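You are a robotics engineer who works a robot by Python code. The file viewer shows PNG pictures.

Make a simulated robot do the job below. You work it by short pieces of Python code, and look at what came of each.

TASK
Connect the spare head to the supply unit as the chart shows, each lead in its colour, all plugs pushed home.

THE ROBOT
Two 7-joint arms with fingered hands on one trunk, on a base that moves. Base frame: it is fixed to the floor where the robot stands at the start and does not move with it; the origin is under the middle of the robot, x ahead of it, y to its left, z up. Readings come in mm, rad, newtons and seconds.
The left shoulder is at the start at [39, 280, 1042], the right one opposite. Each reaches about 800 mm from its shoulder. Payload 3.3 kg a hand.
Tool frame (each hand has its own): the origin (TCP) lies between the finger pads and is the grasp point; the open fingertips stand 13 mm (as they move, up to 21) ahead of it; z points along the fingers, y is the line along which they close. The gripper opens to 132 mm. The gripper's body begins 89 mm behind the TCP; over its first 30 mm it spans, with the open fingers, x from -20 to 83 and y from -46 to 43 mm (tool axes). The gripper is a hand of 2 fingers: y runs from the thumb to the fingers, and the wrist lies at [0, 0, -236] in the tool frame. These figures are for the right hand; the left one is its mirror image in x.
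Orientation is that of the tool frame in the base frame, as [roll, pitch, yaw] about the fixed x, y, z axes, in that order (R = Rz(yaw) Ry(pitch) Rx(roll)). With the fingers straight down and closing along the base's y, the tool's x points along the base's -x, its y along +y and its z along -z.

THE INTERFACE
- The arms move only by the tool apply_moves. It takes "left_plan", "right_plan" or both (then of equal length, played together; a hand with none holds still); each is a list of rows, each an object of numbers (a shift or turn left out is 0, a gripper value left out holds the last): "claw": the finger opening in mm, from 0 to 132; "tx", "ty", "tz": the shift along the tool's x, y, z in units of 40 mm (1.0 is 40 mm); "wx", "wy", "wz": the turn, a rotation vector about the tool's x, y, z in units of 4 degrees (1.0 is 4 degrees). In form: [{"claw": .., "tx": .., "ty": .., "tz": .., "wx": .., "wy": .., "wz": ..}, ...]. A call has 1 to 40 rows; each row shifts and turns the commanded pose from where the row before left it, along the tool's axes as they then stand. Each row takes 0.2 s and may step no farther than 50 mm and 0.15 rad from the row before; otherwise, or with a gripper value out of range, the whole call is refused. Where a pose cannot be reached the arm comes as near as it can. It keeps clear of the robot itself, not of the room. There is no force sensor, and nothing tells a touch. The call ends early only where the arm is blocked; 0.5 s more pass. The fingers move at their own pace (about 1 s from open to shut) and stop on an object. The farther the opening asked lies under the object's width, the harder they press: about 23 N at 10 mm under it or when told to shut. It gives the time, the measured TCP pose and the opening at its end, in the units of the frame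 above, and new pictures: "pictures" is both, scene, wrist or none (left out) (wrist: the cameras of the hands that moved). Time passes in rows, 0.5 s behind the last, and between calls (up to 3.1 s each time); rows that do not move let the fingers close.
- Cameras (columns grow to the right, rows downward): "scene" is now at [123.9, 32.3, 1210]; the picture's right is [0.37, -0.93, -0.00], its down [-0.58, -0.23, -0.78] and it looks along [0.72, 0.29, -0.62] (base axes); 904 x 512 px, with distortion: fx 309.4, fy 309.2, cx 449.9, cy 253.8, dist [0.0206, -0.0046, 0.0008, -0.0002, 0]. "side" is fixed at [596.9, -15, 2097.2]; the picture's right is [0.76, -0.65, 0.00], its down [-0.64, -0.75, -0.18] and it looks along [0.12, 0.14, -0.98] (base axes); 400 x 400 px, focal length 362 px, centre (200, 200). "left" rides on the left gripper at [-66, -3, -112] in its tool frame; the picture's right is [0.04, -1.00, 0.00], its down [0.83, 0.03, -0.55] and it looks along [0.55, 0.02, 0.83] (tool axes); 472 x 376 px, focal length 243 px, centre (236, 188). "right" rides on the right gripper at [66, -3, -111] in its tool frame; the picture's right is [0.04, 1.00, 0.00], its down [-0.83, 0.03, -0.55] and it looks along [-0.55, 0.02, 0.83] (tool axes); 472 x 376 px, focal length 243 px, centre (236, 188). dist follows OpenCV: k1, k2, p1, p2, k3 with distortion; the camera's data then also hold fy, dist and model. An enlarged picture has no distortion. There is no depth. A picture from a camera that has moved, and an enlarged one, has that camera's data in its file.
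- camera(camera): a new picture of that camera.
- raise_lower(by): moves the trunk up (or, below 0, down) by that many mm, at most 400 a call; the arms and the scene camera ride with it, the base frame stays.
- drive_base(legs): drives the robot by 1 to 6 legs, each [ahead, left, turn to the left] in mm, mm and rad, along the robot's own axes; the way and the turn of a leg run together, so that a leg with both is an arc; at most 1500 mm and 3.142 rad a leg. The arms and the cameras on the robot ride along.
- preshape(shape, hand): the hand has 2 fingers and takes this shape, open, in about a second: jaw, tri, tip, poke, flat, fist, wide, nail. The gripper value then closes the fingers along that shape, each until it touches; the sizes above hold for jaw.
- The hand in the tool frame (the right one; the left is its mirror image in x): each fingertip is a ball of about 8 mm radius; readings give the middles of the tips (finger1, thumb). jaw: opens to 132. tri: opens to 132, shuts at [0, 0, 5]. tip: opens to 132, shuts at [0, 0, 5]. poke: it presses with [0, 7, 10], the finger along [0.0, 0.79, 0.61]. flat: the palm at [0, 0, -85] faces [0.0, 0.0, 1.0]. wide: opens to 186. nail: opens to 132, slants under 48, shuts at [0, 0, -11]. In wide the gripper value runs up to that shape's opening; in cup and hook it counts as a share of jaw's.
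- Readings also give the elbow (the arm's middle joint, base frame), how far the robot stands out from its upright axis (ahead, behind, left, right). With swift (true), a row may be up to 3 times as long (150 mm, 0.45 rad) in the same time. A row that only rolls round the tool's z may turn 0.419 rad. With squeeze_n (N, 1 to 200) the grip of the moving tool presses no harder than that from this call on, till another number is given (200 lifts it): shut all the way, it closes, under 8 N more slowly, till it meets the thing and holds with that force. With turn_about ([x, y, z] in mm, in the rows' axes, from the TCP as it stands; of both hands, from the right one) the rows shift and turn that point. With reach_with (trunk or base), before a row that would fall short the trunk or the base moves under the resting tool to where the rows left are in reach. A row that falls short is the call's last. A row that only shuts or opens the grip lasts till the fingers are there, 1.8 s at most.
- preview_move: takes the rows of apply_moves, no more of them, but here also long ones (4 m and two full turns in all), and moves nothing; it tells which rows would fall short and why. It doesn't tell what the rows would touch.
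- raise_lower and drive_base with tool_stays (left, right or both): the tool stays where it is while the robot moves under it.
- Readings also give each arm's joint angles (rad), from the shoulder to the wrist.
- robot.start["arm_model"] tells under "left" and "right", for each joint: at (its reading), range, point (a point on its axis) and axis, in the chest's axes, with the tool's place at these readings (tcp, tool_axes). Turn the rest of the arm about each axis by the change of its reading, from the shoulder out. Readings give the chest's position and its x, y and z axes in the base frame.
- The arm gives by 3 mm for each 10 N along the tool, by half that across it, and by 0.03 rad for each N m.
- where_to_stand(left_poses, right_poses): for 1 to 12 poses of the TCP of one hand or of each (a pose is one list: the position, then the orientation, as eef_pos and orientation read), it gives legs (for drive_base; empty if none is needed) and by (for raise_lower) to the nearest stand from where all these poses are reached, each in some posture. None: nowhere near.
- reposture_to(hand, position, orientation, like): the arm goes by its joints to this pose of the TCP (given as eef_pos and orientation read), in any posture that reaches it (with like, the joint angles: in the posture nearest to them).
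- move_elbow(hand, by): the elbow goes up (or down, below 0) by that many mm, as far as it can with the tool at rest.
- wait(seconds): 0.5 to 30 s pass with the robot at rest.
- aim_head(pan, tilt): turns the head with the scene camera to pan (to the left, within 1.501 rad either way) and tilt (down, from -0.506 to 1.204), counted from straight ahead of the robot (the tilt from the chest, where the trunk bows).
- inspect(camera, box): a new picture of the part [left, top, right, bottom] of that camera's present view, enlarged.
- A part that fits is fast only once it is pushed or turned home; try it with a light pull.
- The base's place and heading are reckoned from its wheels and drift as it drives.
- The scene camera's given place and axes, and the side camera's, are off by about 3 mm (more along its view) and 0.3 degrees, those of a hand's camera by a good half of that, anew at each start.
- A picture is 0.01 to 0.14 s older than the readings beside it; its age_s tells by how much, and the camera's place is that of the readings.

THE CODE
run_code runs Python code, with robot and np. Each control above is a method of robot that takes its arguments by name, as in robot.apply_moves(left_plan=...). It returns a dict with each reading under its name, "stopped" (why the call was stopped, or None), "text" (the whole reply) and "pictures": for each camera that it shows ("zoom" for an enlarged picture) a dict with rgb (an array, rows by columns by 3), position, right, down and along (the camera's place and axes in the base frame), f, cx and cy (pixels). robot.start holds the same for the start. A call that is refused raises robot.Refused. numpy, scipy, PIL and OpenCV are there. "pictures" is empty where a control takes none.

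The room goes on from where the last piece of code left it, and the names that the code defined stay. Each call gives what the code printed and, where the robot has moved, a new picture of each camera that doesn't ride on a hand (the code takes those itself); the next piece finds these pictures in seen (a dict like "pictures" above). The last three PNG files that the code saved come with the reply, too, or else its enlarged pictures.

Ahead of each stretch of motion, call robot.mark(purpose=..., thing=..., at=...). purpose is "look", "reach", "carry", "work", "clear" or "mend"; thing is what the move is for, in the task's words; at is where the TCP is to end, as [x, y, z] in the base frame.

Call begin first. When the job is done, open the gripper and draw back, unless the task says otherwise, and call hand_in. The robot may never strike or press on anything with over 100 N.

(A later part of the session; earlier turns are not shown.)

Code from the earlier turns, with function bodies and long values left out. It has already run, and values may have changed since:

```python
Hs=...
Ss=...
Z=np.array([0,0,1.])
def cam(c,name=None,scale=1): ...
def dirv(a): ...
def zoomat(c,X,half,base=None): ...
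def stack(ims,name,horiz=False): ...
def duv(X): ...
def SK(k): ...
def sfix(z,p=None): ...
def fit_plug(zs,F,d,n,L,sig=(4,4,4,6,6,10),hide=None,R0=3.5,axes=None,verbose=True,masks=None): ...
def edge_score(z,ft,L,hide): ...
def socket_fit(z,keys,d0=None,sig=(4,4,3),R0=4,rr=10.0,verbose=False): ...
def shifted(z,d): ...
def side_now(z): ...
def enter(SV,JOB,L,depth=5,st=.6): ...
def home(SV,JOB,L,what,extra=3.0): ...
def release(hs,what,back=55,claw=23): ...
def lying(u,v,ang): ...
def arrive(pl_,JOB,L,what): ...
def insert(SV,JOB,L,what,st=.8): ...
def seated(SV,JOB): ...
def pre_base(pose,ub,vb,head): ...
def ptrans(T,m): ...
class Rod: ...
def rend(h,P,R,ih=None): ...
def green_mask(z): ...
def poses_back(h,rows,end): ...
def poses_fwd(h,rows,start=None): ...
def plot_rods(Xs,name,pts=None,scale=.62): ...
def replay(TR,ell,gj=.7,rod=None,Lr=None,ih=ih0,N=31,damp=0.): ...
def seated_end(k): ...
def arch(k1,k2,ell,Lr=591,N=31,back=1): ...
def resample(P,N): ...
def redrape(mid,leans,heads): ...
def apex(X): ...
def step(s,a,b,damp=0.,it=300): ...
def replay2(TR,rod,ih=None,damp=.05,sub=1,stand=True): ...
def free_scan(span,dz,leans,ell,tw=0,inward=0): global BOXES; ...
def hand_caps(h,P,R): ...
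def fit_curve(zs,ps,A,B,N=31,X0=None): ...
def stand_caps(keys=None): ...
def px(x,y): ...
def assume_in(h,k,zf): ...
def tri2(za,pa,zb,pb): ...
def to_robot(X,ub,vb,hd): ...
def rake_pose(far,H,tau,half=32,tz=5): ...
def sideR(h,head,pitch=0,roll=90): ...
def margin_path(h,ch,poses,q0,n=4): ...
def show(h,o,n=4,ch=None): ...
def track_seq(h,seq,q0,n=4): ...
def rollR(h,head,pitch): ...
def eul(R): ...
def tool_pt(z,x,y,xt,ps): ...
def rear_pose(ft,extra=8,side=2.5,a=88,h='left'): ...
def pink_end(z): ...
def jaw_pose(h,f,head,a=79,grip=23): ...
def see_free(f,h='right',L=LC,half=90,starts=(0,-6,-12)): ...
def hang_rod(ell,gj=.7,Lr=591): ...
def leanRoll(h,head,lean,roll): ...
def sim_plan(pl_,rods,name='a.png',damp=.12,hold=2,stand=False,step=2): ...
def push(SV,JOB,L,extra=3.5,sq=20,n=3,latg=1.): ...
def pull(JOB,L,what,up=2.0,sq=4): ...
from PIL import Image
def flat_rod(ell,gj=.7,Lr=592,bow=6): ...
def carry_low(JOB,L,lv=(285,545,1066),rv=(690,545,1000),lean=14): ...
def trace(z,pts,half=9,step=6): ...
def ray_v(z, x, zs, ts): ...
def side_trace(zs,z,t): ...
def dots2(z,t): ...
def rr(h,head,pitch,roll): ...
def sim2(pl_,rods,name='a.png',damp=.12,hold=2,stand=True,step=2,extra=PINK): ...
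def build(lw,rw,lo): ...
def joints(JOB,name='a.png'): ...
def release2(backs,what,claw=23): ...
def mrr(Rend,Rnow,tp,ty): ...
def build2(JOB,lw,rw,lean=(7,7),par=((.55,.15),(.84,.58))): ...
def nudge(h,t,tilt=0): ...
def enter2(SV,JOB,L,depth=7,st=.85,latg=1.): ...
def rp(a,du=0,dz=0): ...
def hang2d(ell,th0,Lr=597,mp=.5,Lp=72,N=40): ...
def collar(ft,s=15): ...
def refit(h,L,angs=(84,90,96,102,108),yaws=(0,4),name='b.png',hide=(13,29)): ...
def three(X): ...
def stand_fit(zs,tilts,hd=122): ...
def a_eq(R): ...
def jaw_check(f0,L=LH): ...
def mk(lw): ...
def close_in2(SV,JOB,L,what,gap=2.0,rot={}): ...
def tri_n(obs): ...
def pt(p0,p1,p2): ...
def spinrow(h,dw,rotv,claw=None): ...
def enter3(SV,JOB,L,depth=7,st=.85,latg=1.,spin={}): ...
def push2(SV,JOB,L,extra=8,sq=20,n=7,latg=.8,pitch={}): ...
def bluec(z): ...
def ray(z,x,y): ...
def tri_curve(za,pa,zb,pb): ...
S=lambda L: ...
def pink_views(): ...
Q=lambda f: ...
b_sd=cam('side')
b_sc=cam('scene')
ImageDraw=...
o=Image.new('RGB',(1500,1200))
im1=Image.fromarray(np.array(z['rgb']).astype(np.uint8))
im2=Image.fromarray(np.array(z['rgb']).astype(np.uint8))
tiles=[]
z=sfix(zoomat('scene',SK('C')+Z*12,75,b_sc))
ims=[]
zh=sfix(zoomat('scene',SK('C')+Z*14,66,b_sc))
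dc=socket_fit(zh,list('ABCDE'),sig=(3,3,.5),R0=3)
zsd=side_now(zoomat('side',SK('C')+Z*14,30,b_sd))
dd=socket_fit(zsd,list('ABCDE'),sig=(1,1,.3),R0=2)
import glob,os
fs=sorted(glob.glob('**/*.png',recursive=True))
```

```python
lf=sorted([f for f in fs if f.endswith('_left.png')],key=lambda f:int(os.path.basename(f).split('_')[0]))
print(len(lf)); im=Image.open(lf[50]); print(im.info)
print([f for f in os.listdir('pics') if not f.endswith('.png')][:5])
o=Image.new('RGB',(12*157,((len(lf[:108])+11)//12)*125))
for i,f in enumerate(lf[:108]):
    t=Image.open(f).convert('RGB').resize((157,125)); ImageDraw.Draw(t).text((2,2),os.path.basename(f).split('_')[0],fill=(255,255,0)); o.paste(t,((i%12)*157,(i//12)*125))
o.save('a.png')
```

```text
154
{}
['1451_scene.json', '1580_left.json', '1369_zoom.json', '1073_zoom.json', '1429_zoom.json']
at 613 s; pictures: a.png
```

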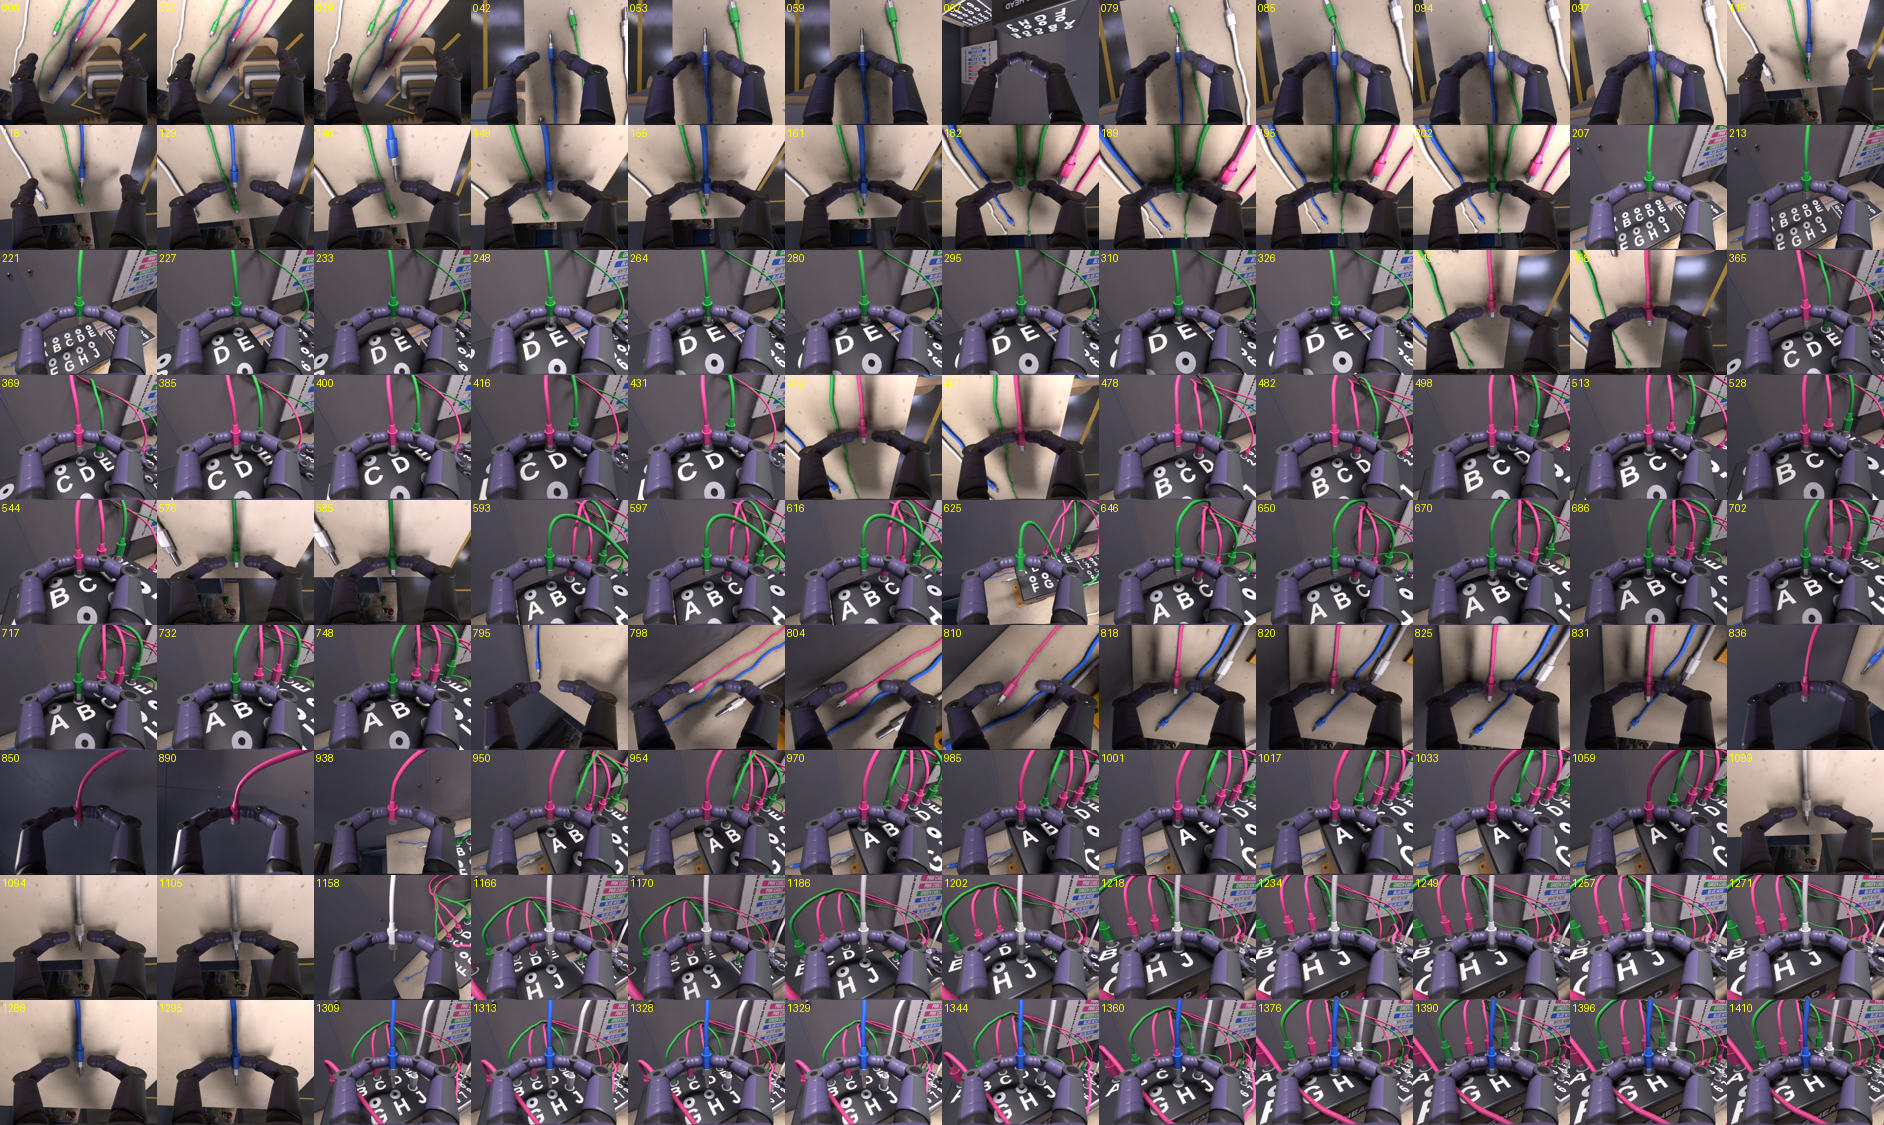

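```python
o=Image.new('RGB',(1800,1100))
for i,n in enumerate([530,546,418,433,734,750]):
    f='pics/%d_zoom.png'%n
    if os.path.exists(f):
        t=Image.open(f).convert('RGB'); w,h_=t.size; t=t.crop((w//2-100,h_//2-50,w//2+100,h_//2+133)).resize((600,550),Image.LANCZOS); ImageDraw.Draw(t).text((2,2),str(n),fill=(255,255,0)); o.paste(t,((i//2)*600,(i%2)*550))
o.save('a.png')
```

```text
at 613 s; pictures: a.png
```

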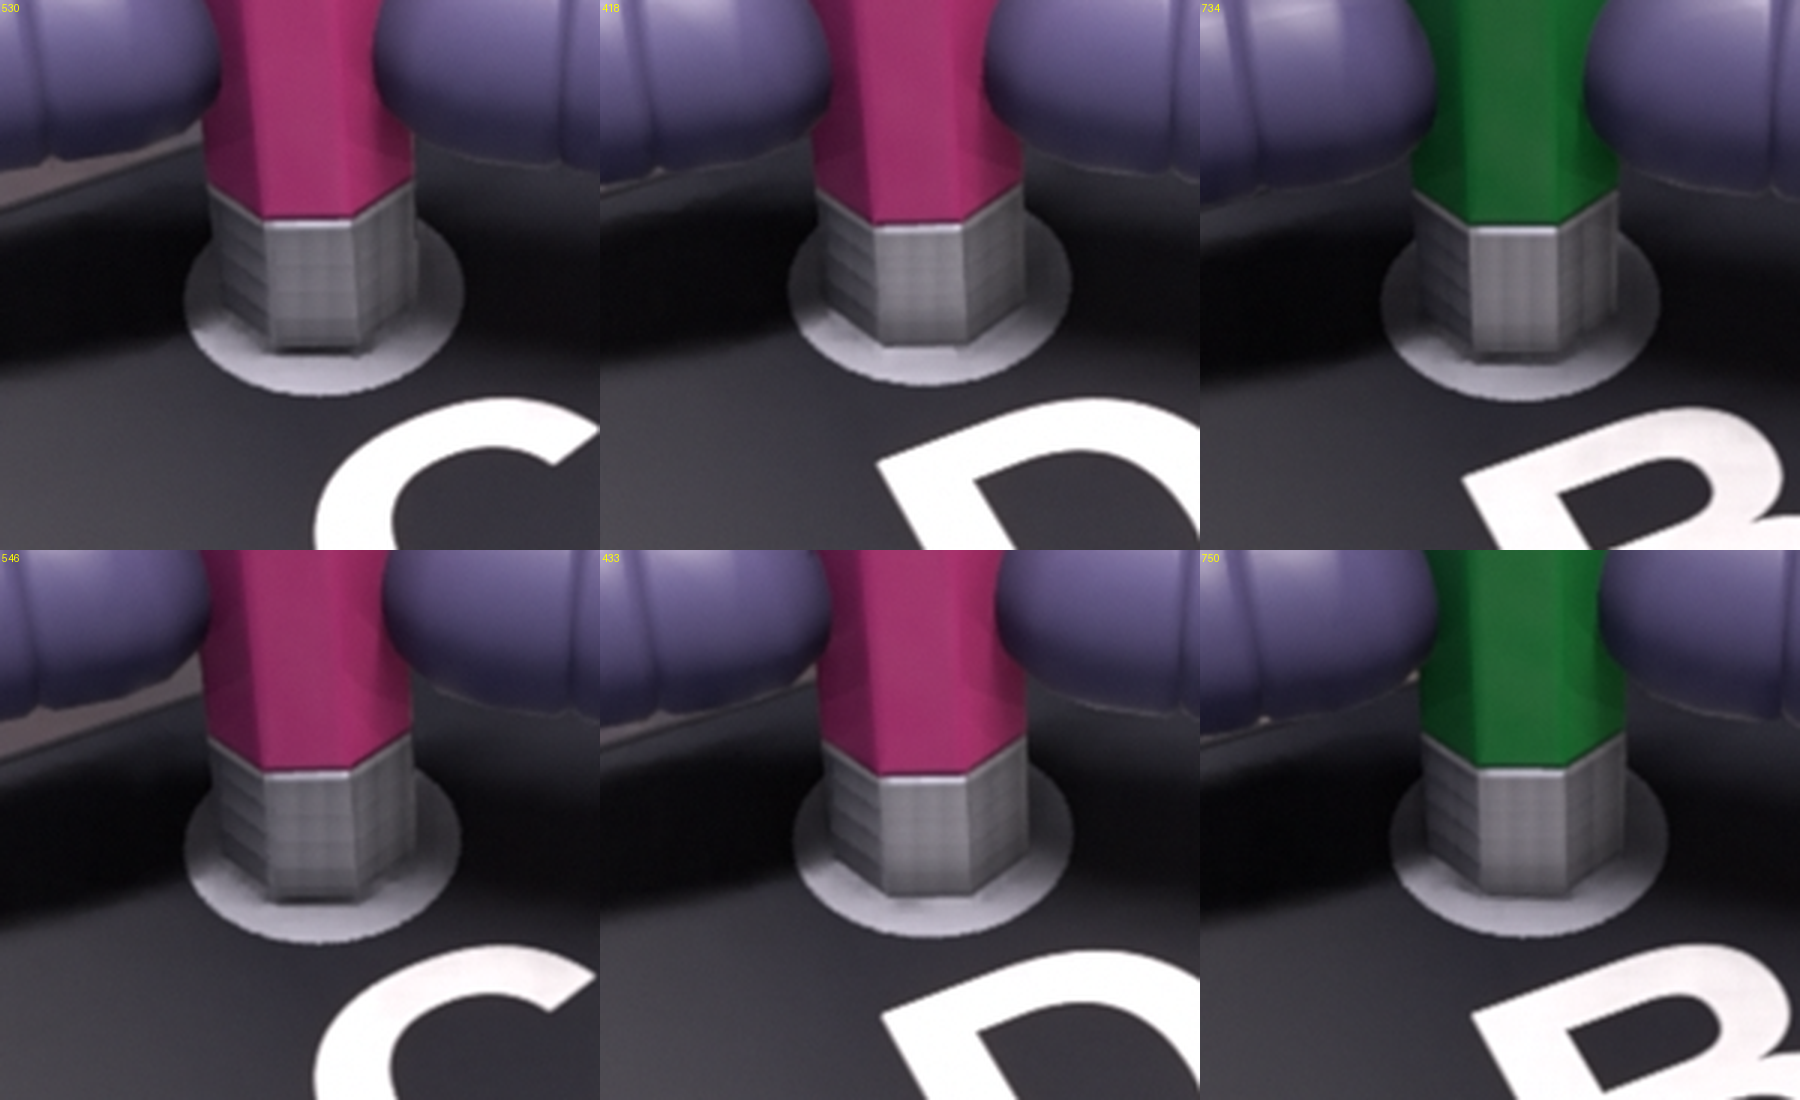

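```python
import json
print(json.load(open('pics/528_left.json')))
def seqview(seqs,hand,name):
    o=Image.new('RGB',(5*360,len(seqs)*300))
    for j,(k,ns) in enumerate(seqs):
        for i,n in enumerate(ns):
            J=json.load(open('pics/%03d_%s.json'%(n,hand))); f='pics/%03d_zoom.png'%(n+2)
            if not os.path.exists(f): continue
            t=Image.open(f).convert('RGB'); w,h_=t.size; t=t.crop((w//2-90,h_//2-30,w//2+90,h_//2+120)).resize((360,300),Image.LANCZOS)
            pos=J.get('position') or J.get('camera',{}).get('position')
            ImageDraw.Draw(t).text((2,2),'%s %d z=%s'%(k,n,pos[2] if pos else ''),fill=(255,255,0)); o.paste(t,(i*360,j*300))
    o.save(name)
seqview([('E',[264,280,295,310,326]),('D',[385,400,416,431]),('C',[498,513,528,544]),('B',[686,702,717,732,748]),('A',[970,985,1001,1017,1033])],'left','a.png')
```

```text
{'position': [575.7, 417.9, 1084.2], 'right': [0.5729, -0.8173, -0.0611], 'down': [-0.5101, -0.2972, -0.8071], 'along': [0.6414, 0.4936, -0.5873], 'f': 242.7, 'cx': 236.0, 'cy': 188.0, 'age_s': 0.124}
at 613 s; pictures: a.png
```

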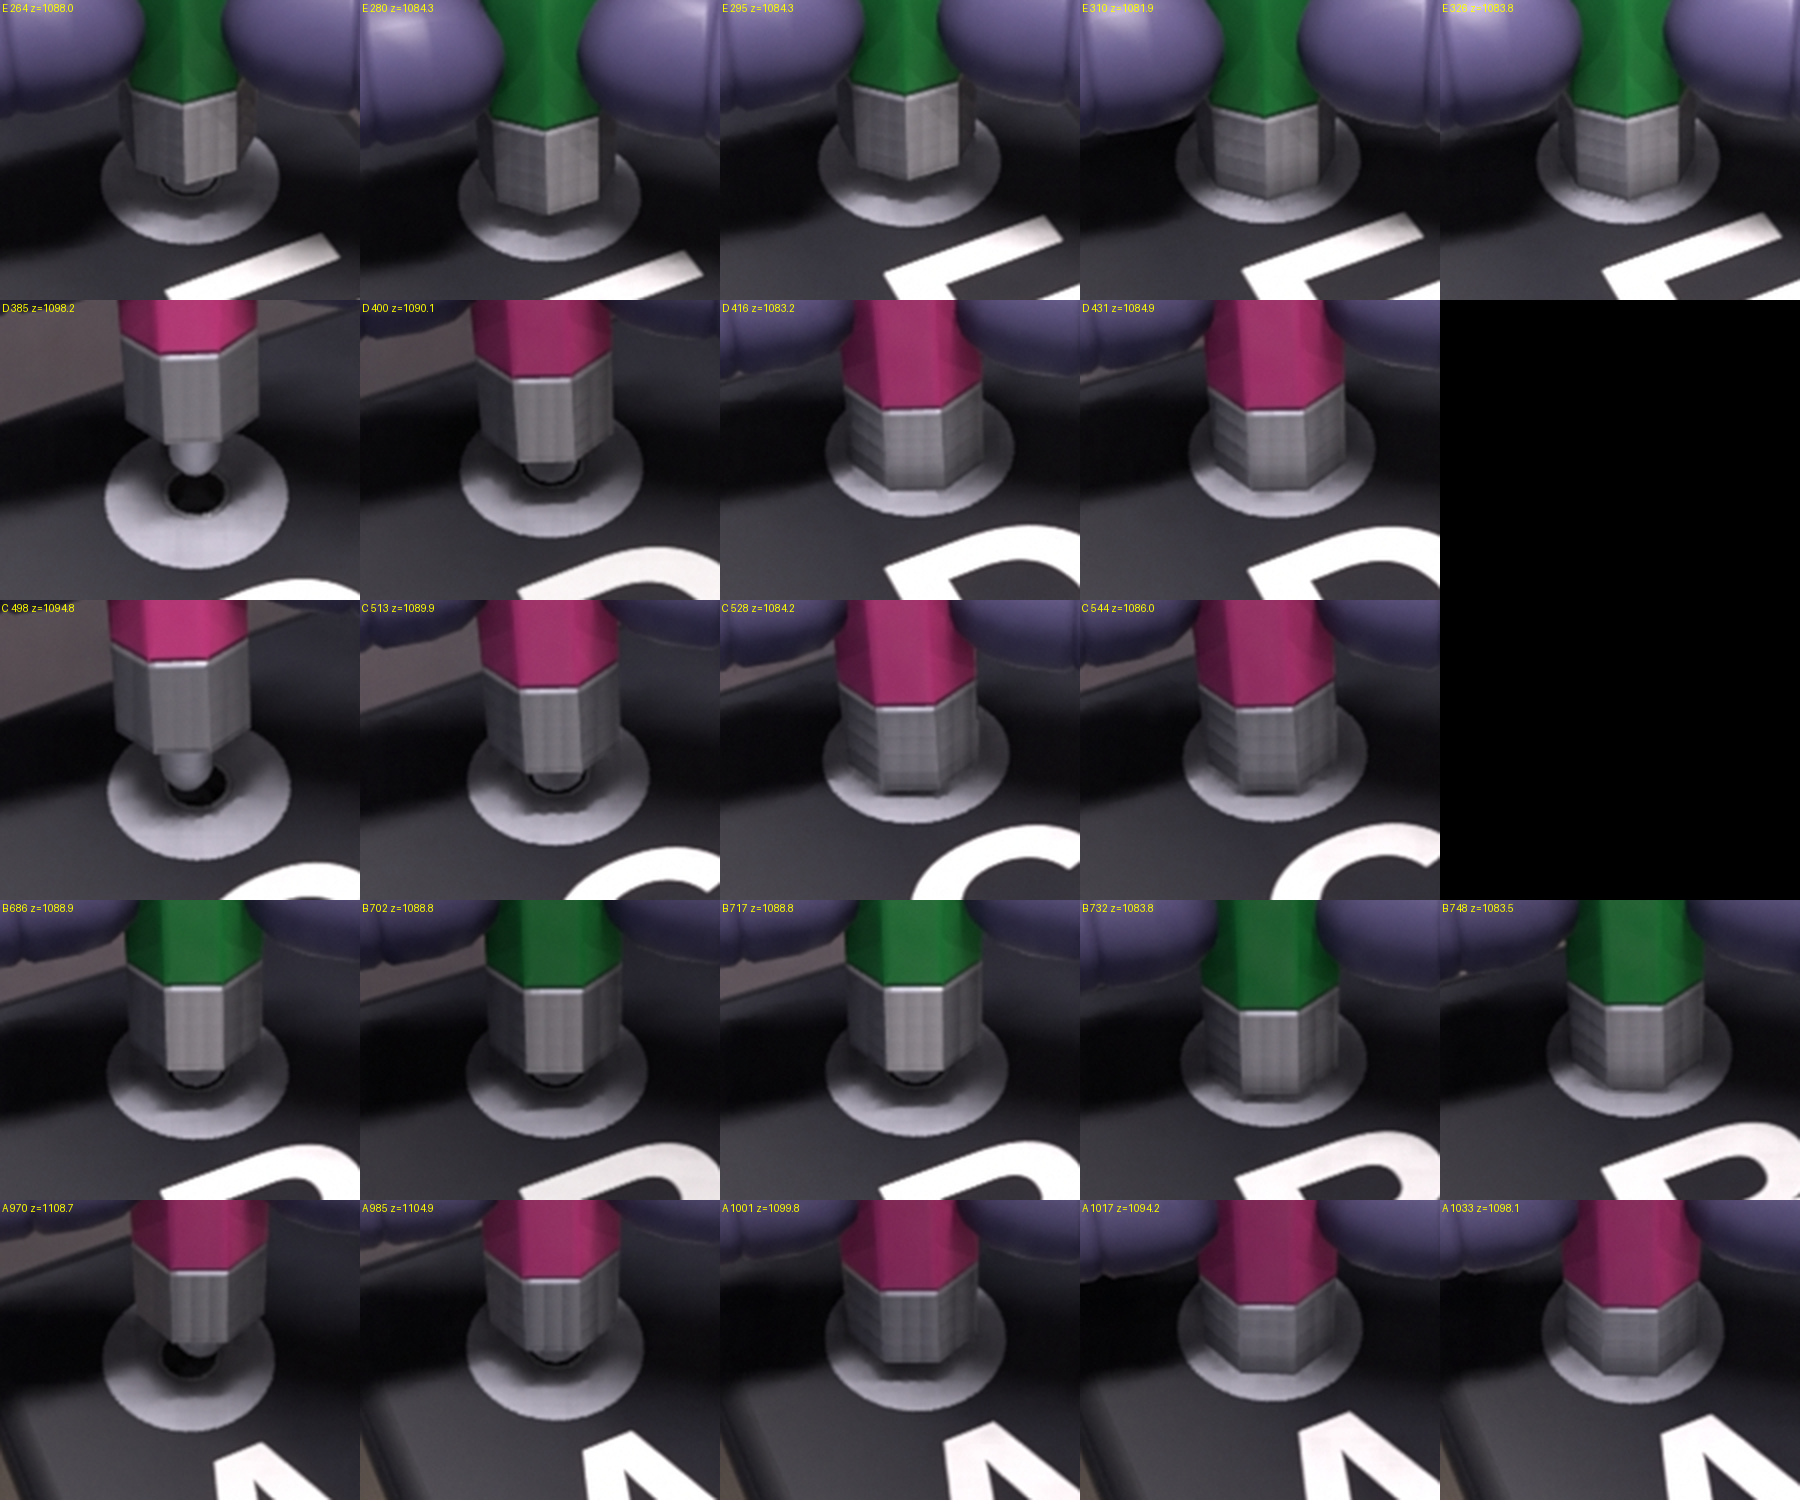

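```python
rf=sorted([int(os.path.basename(f).split('_')[0]) for f in fs if f.endswith('_right.png')]); print(rf)
seqview([('J',[1218,1234,1249,1257,1271]),('H',[1360,1376,1390,1396,1410])],'left','a.png')
```

```text
[0, 43, 54, 61, 68, 81, 87, 95, 99, 116, 120, 157, 163, 184, 191, 197, 204, 209, 217, 223, 229, 240, 255, 271, 287, 302, 317, 333, 351, 360, 367, 376, 392, 407, 423, 438, 447, 464, 473, 480, 489, 505, 520, 535, 551, 578, 587, 595, 604, 617, 627, 648, 657, 677, 693, 709, 724, 739, 755, 877, 883, 892, 896, 907, 910, 917, 925, 940, 952, 961, 977, 992, 1008, 1024, 1040, 1060, 1067, 1072, 1077, 1079, 1083, 1096, 1107, 1160, 1168, 1177, 1193, 1209, 1225, 1241, 1251, 1264, 1273, 1288, 1297, 1311, 1320, 1336, 1351, 1367, 1383, 1392, 1403, 1412, 1423, 1432, 1527, 1531, 1542, 1548, 1559, 1598, 1610, 1619, 1625, 1631, 1639, 1655, 1664, 1681, 1696, 1712, 1728, 1737, 1748, 1757, 1832, 1843, 1850, 1859, 1867, 1876, 1898, 1907, 1916, 1925, 1934, 1941, 1945, 1952, 1965, 1974]
at 613 s; pictures: a.png
```

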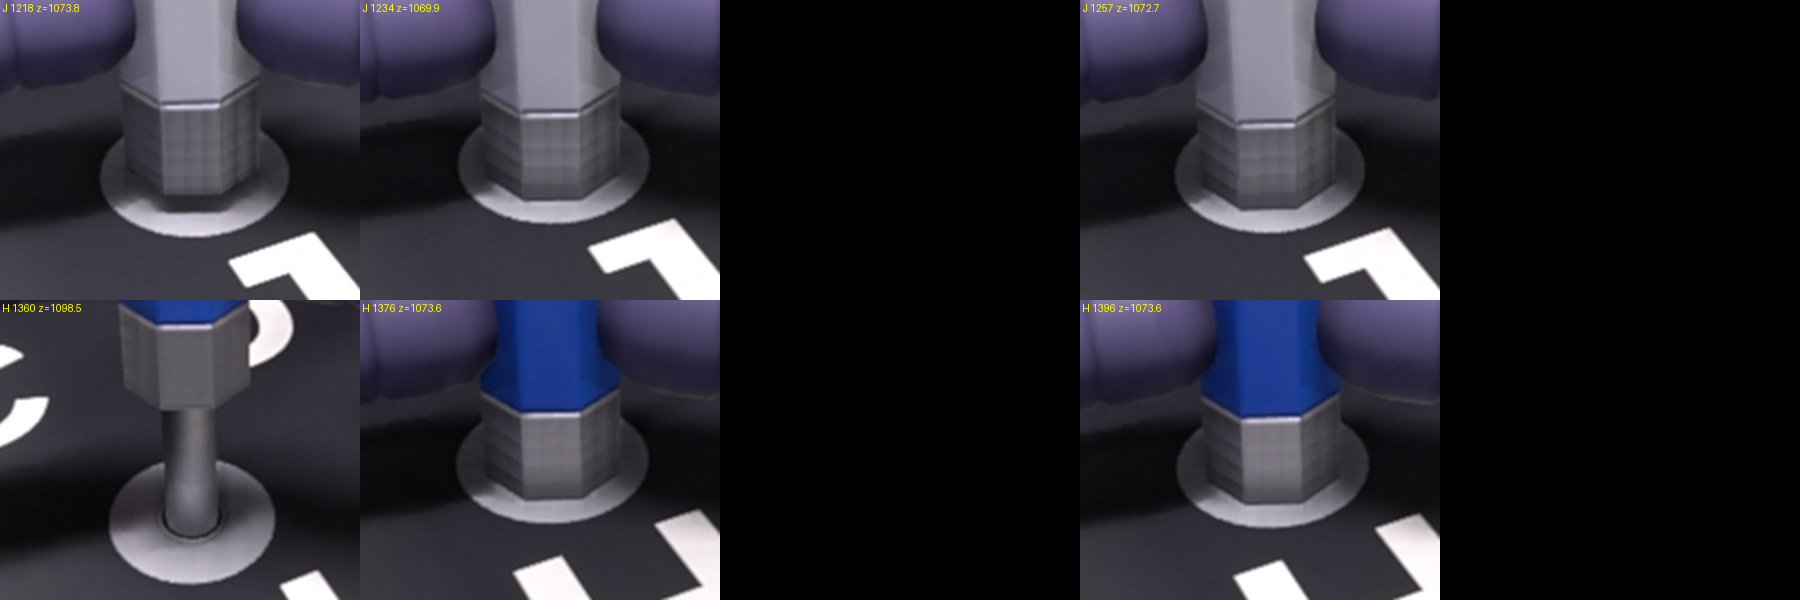

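Request:
hand_in()

```text
Handed in.
```

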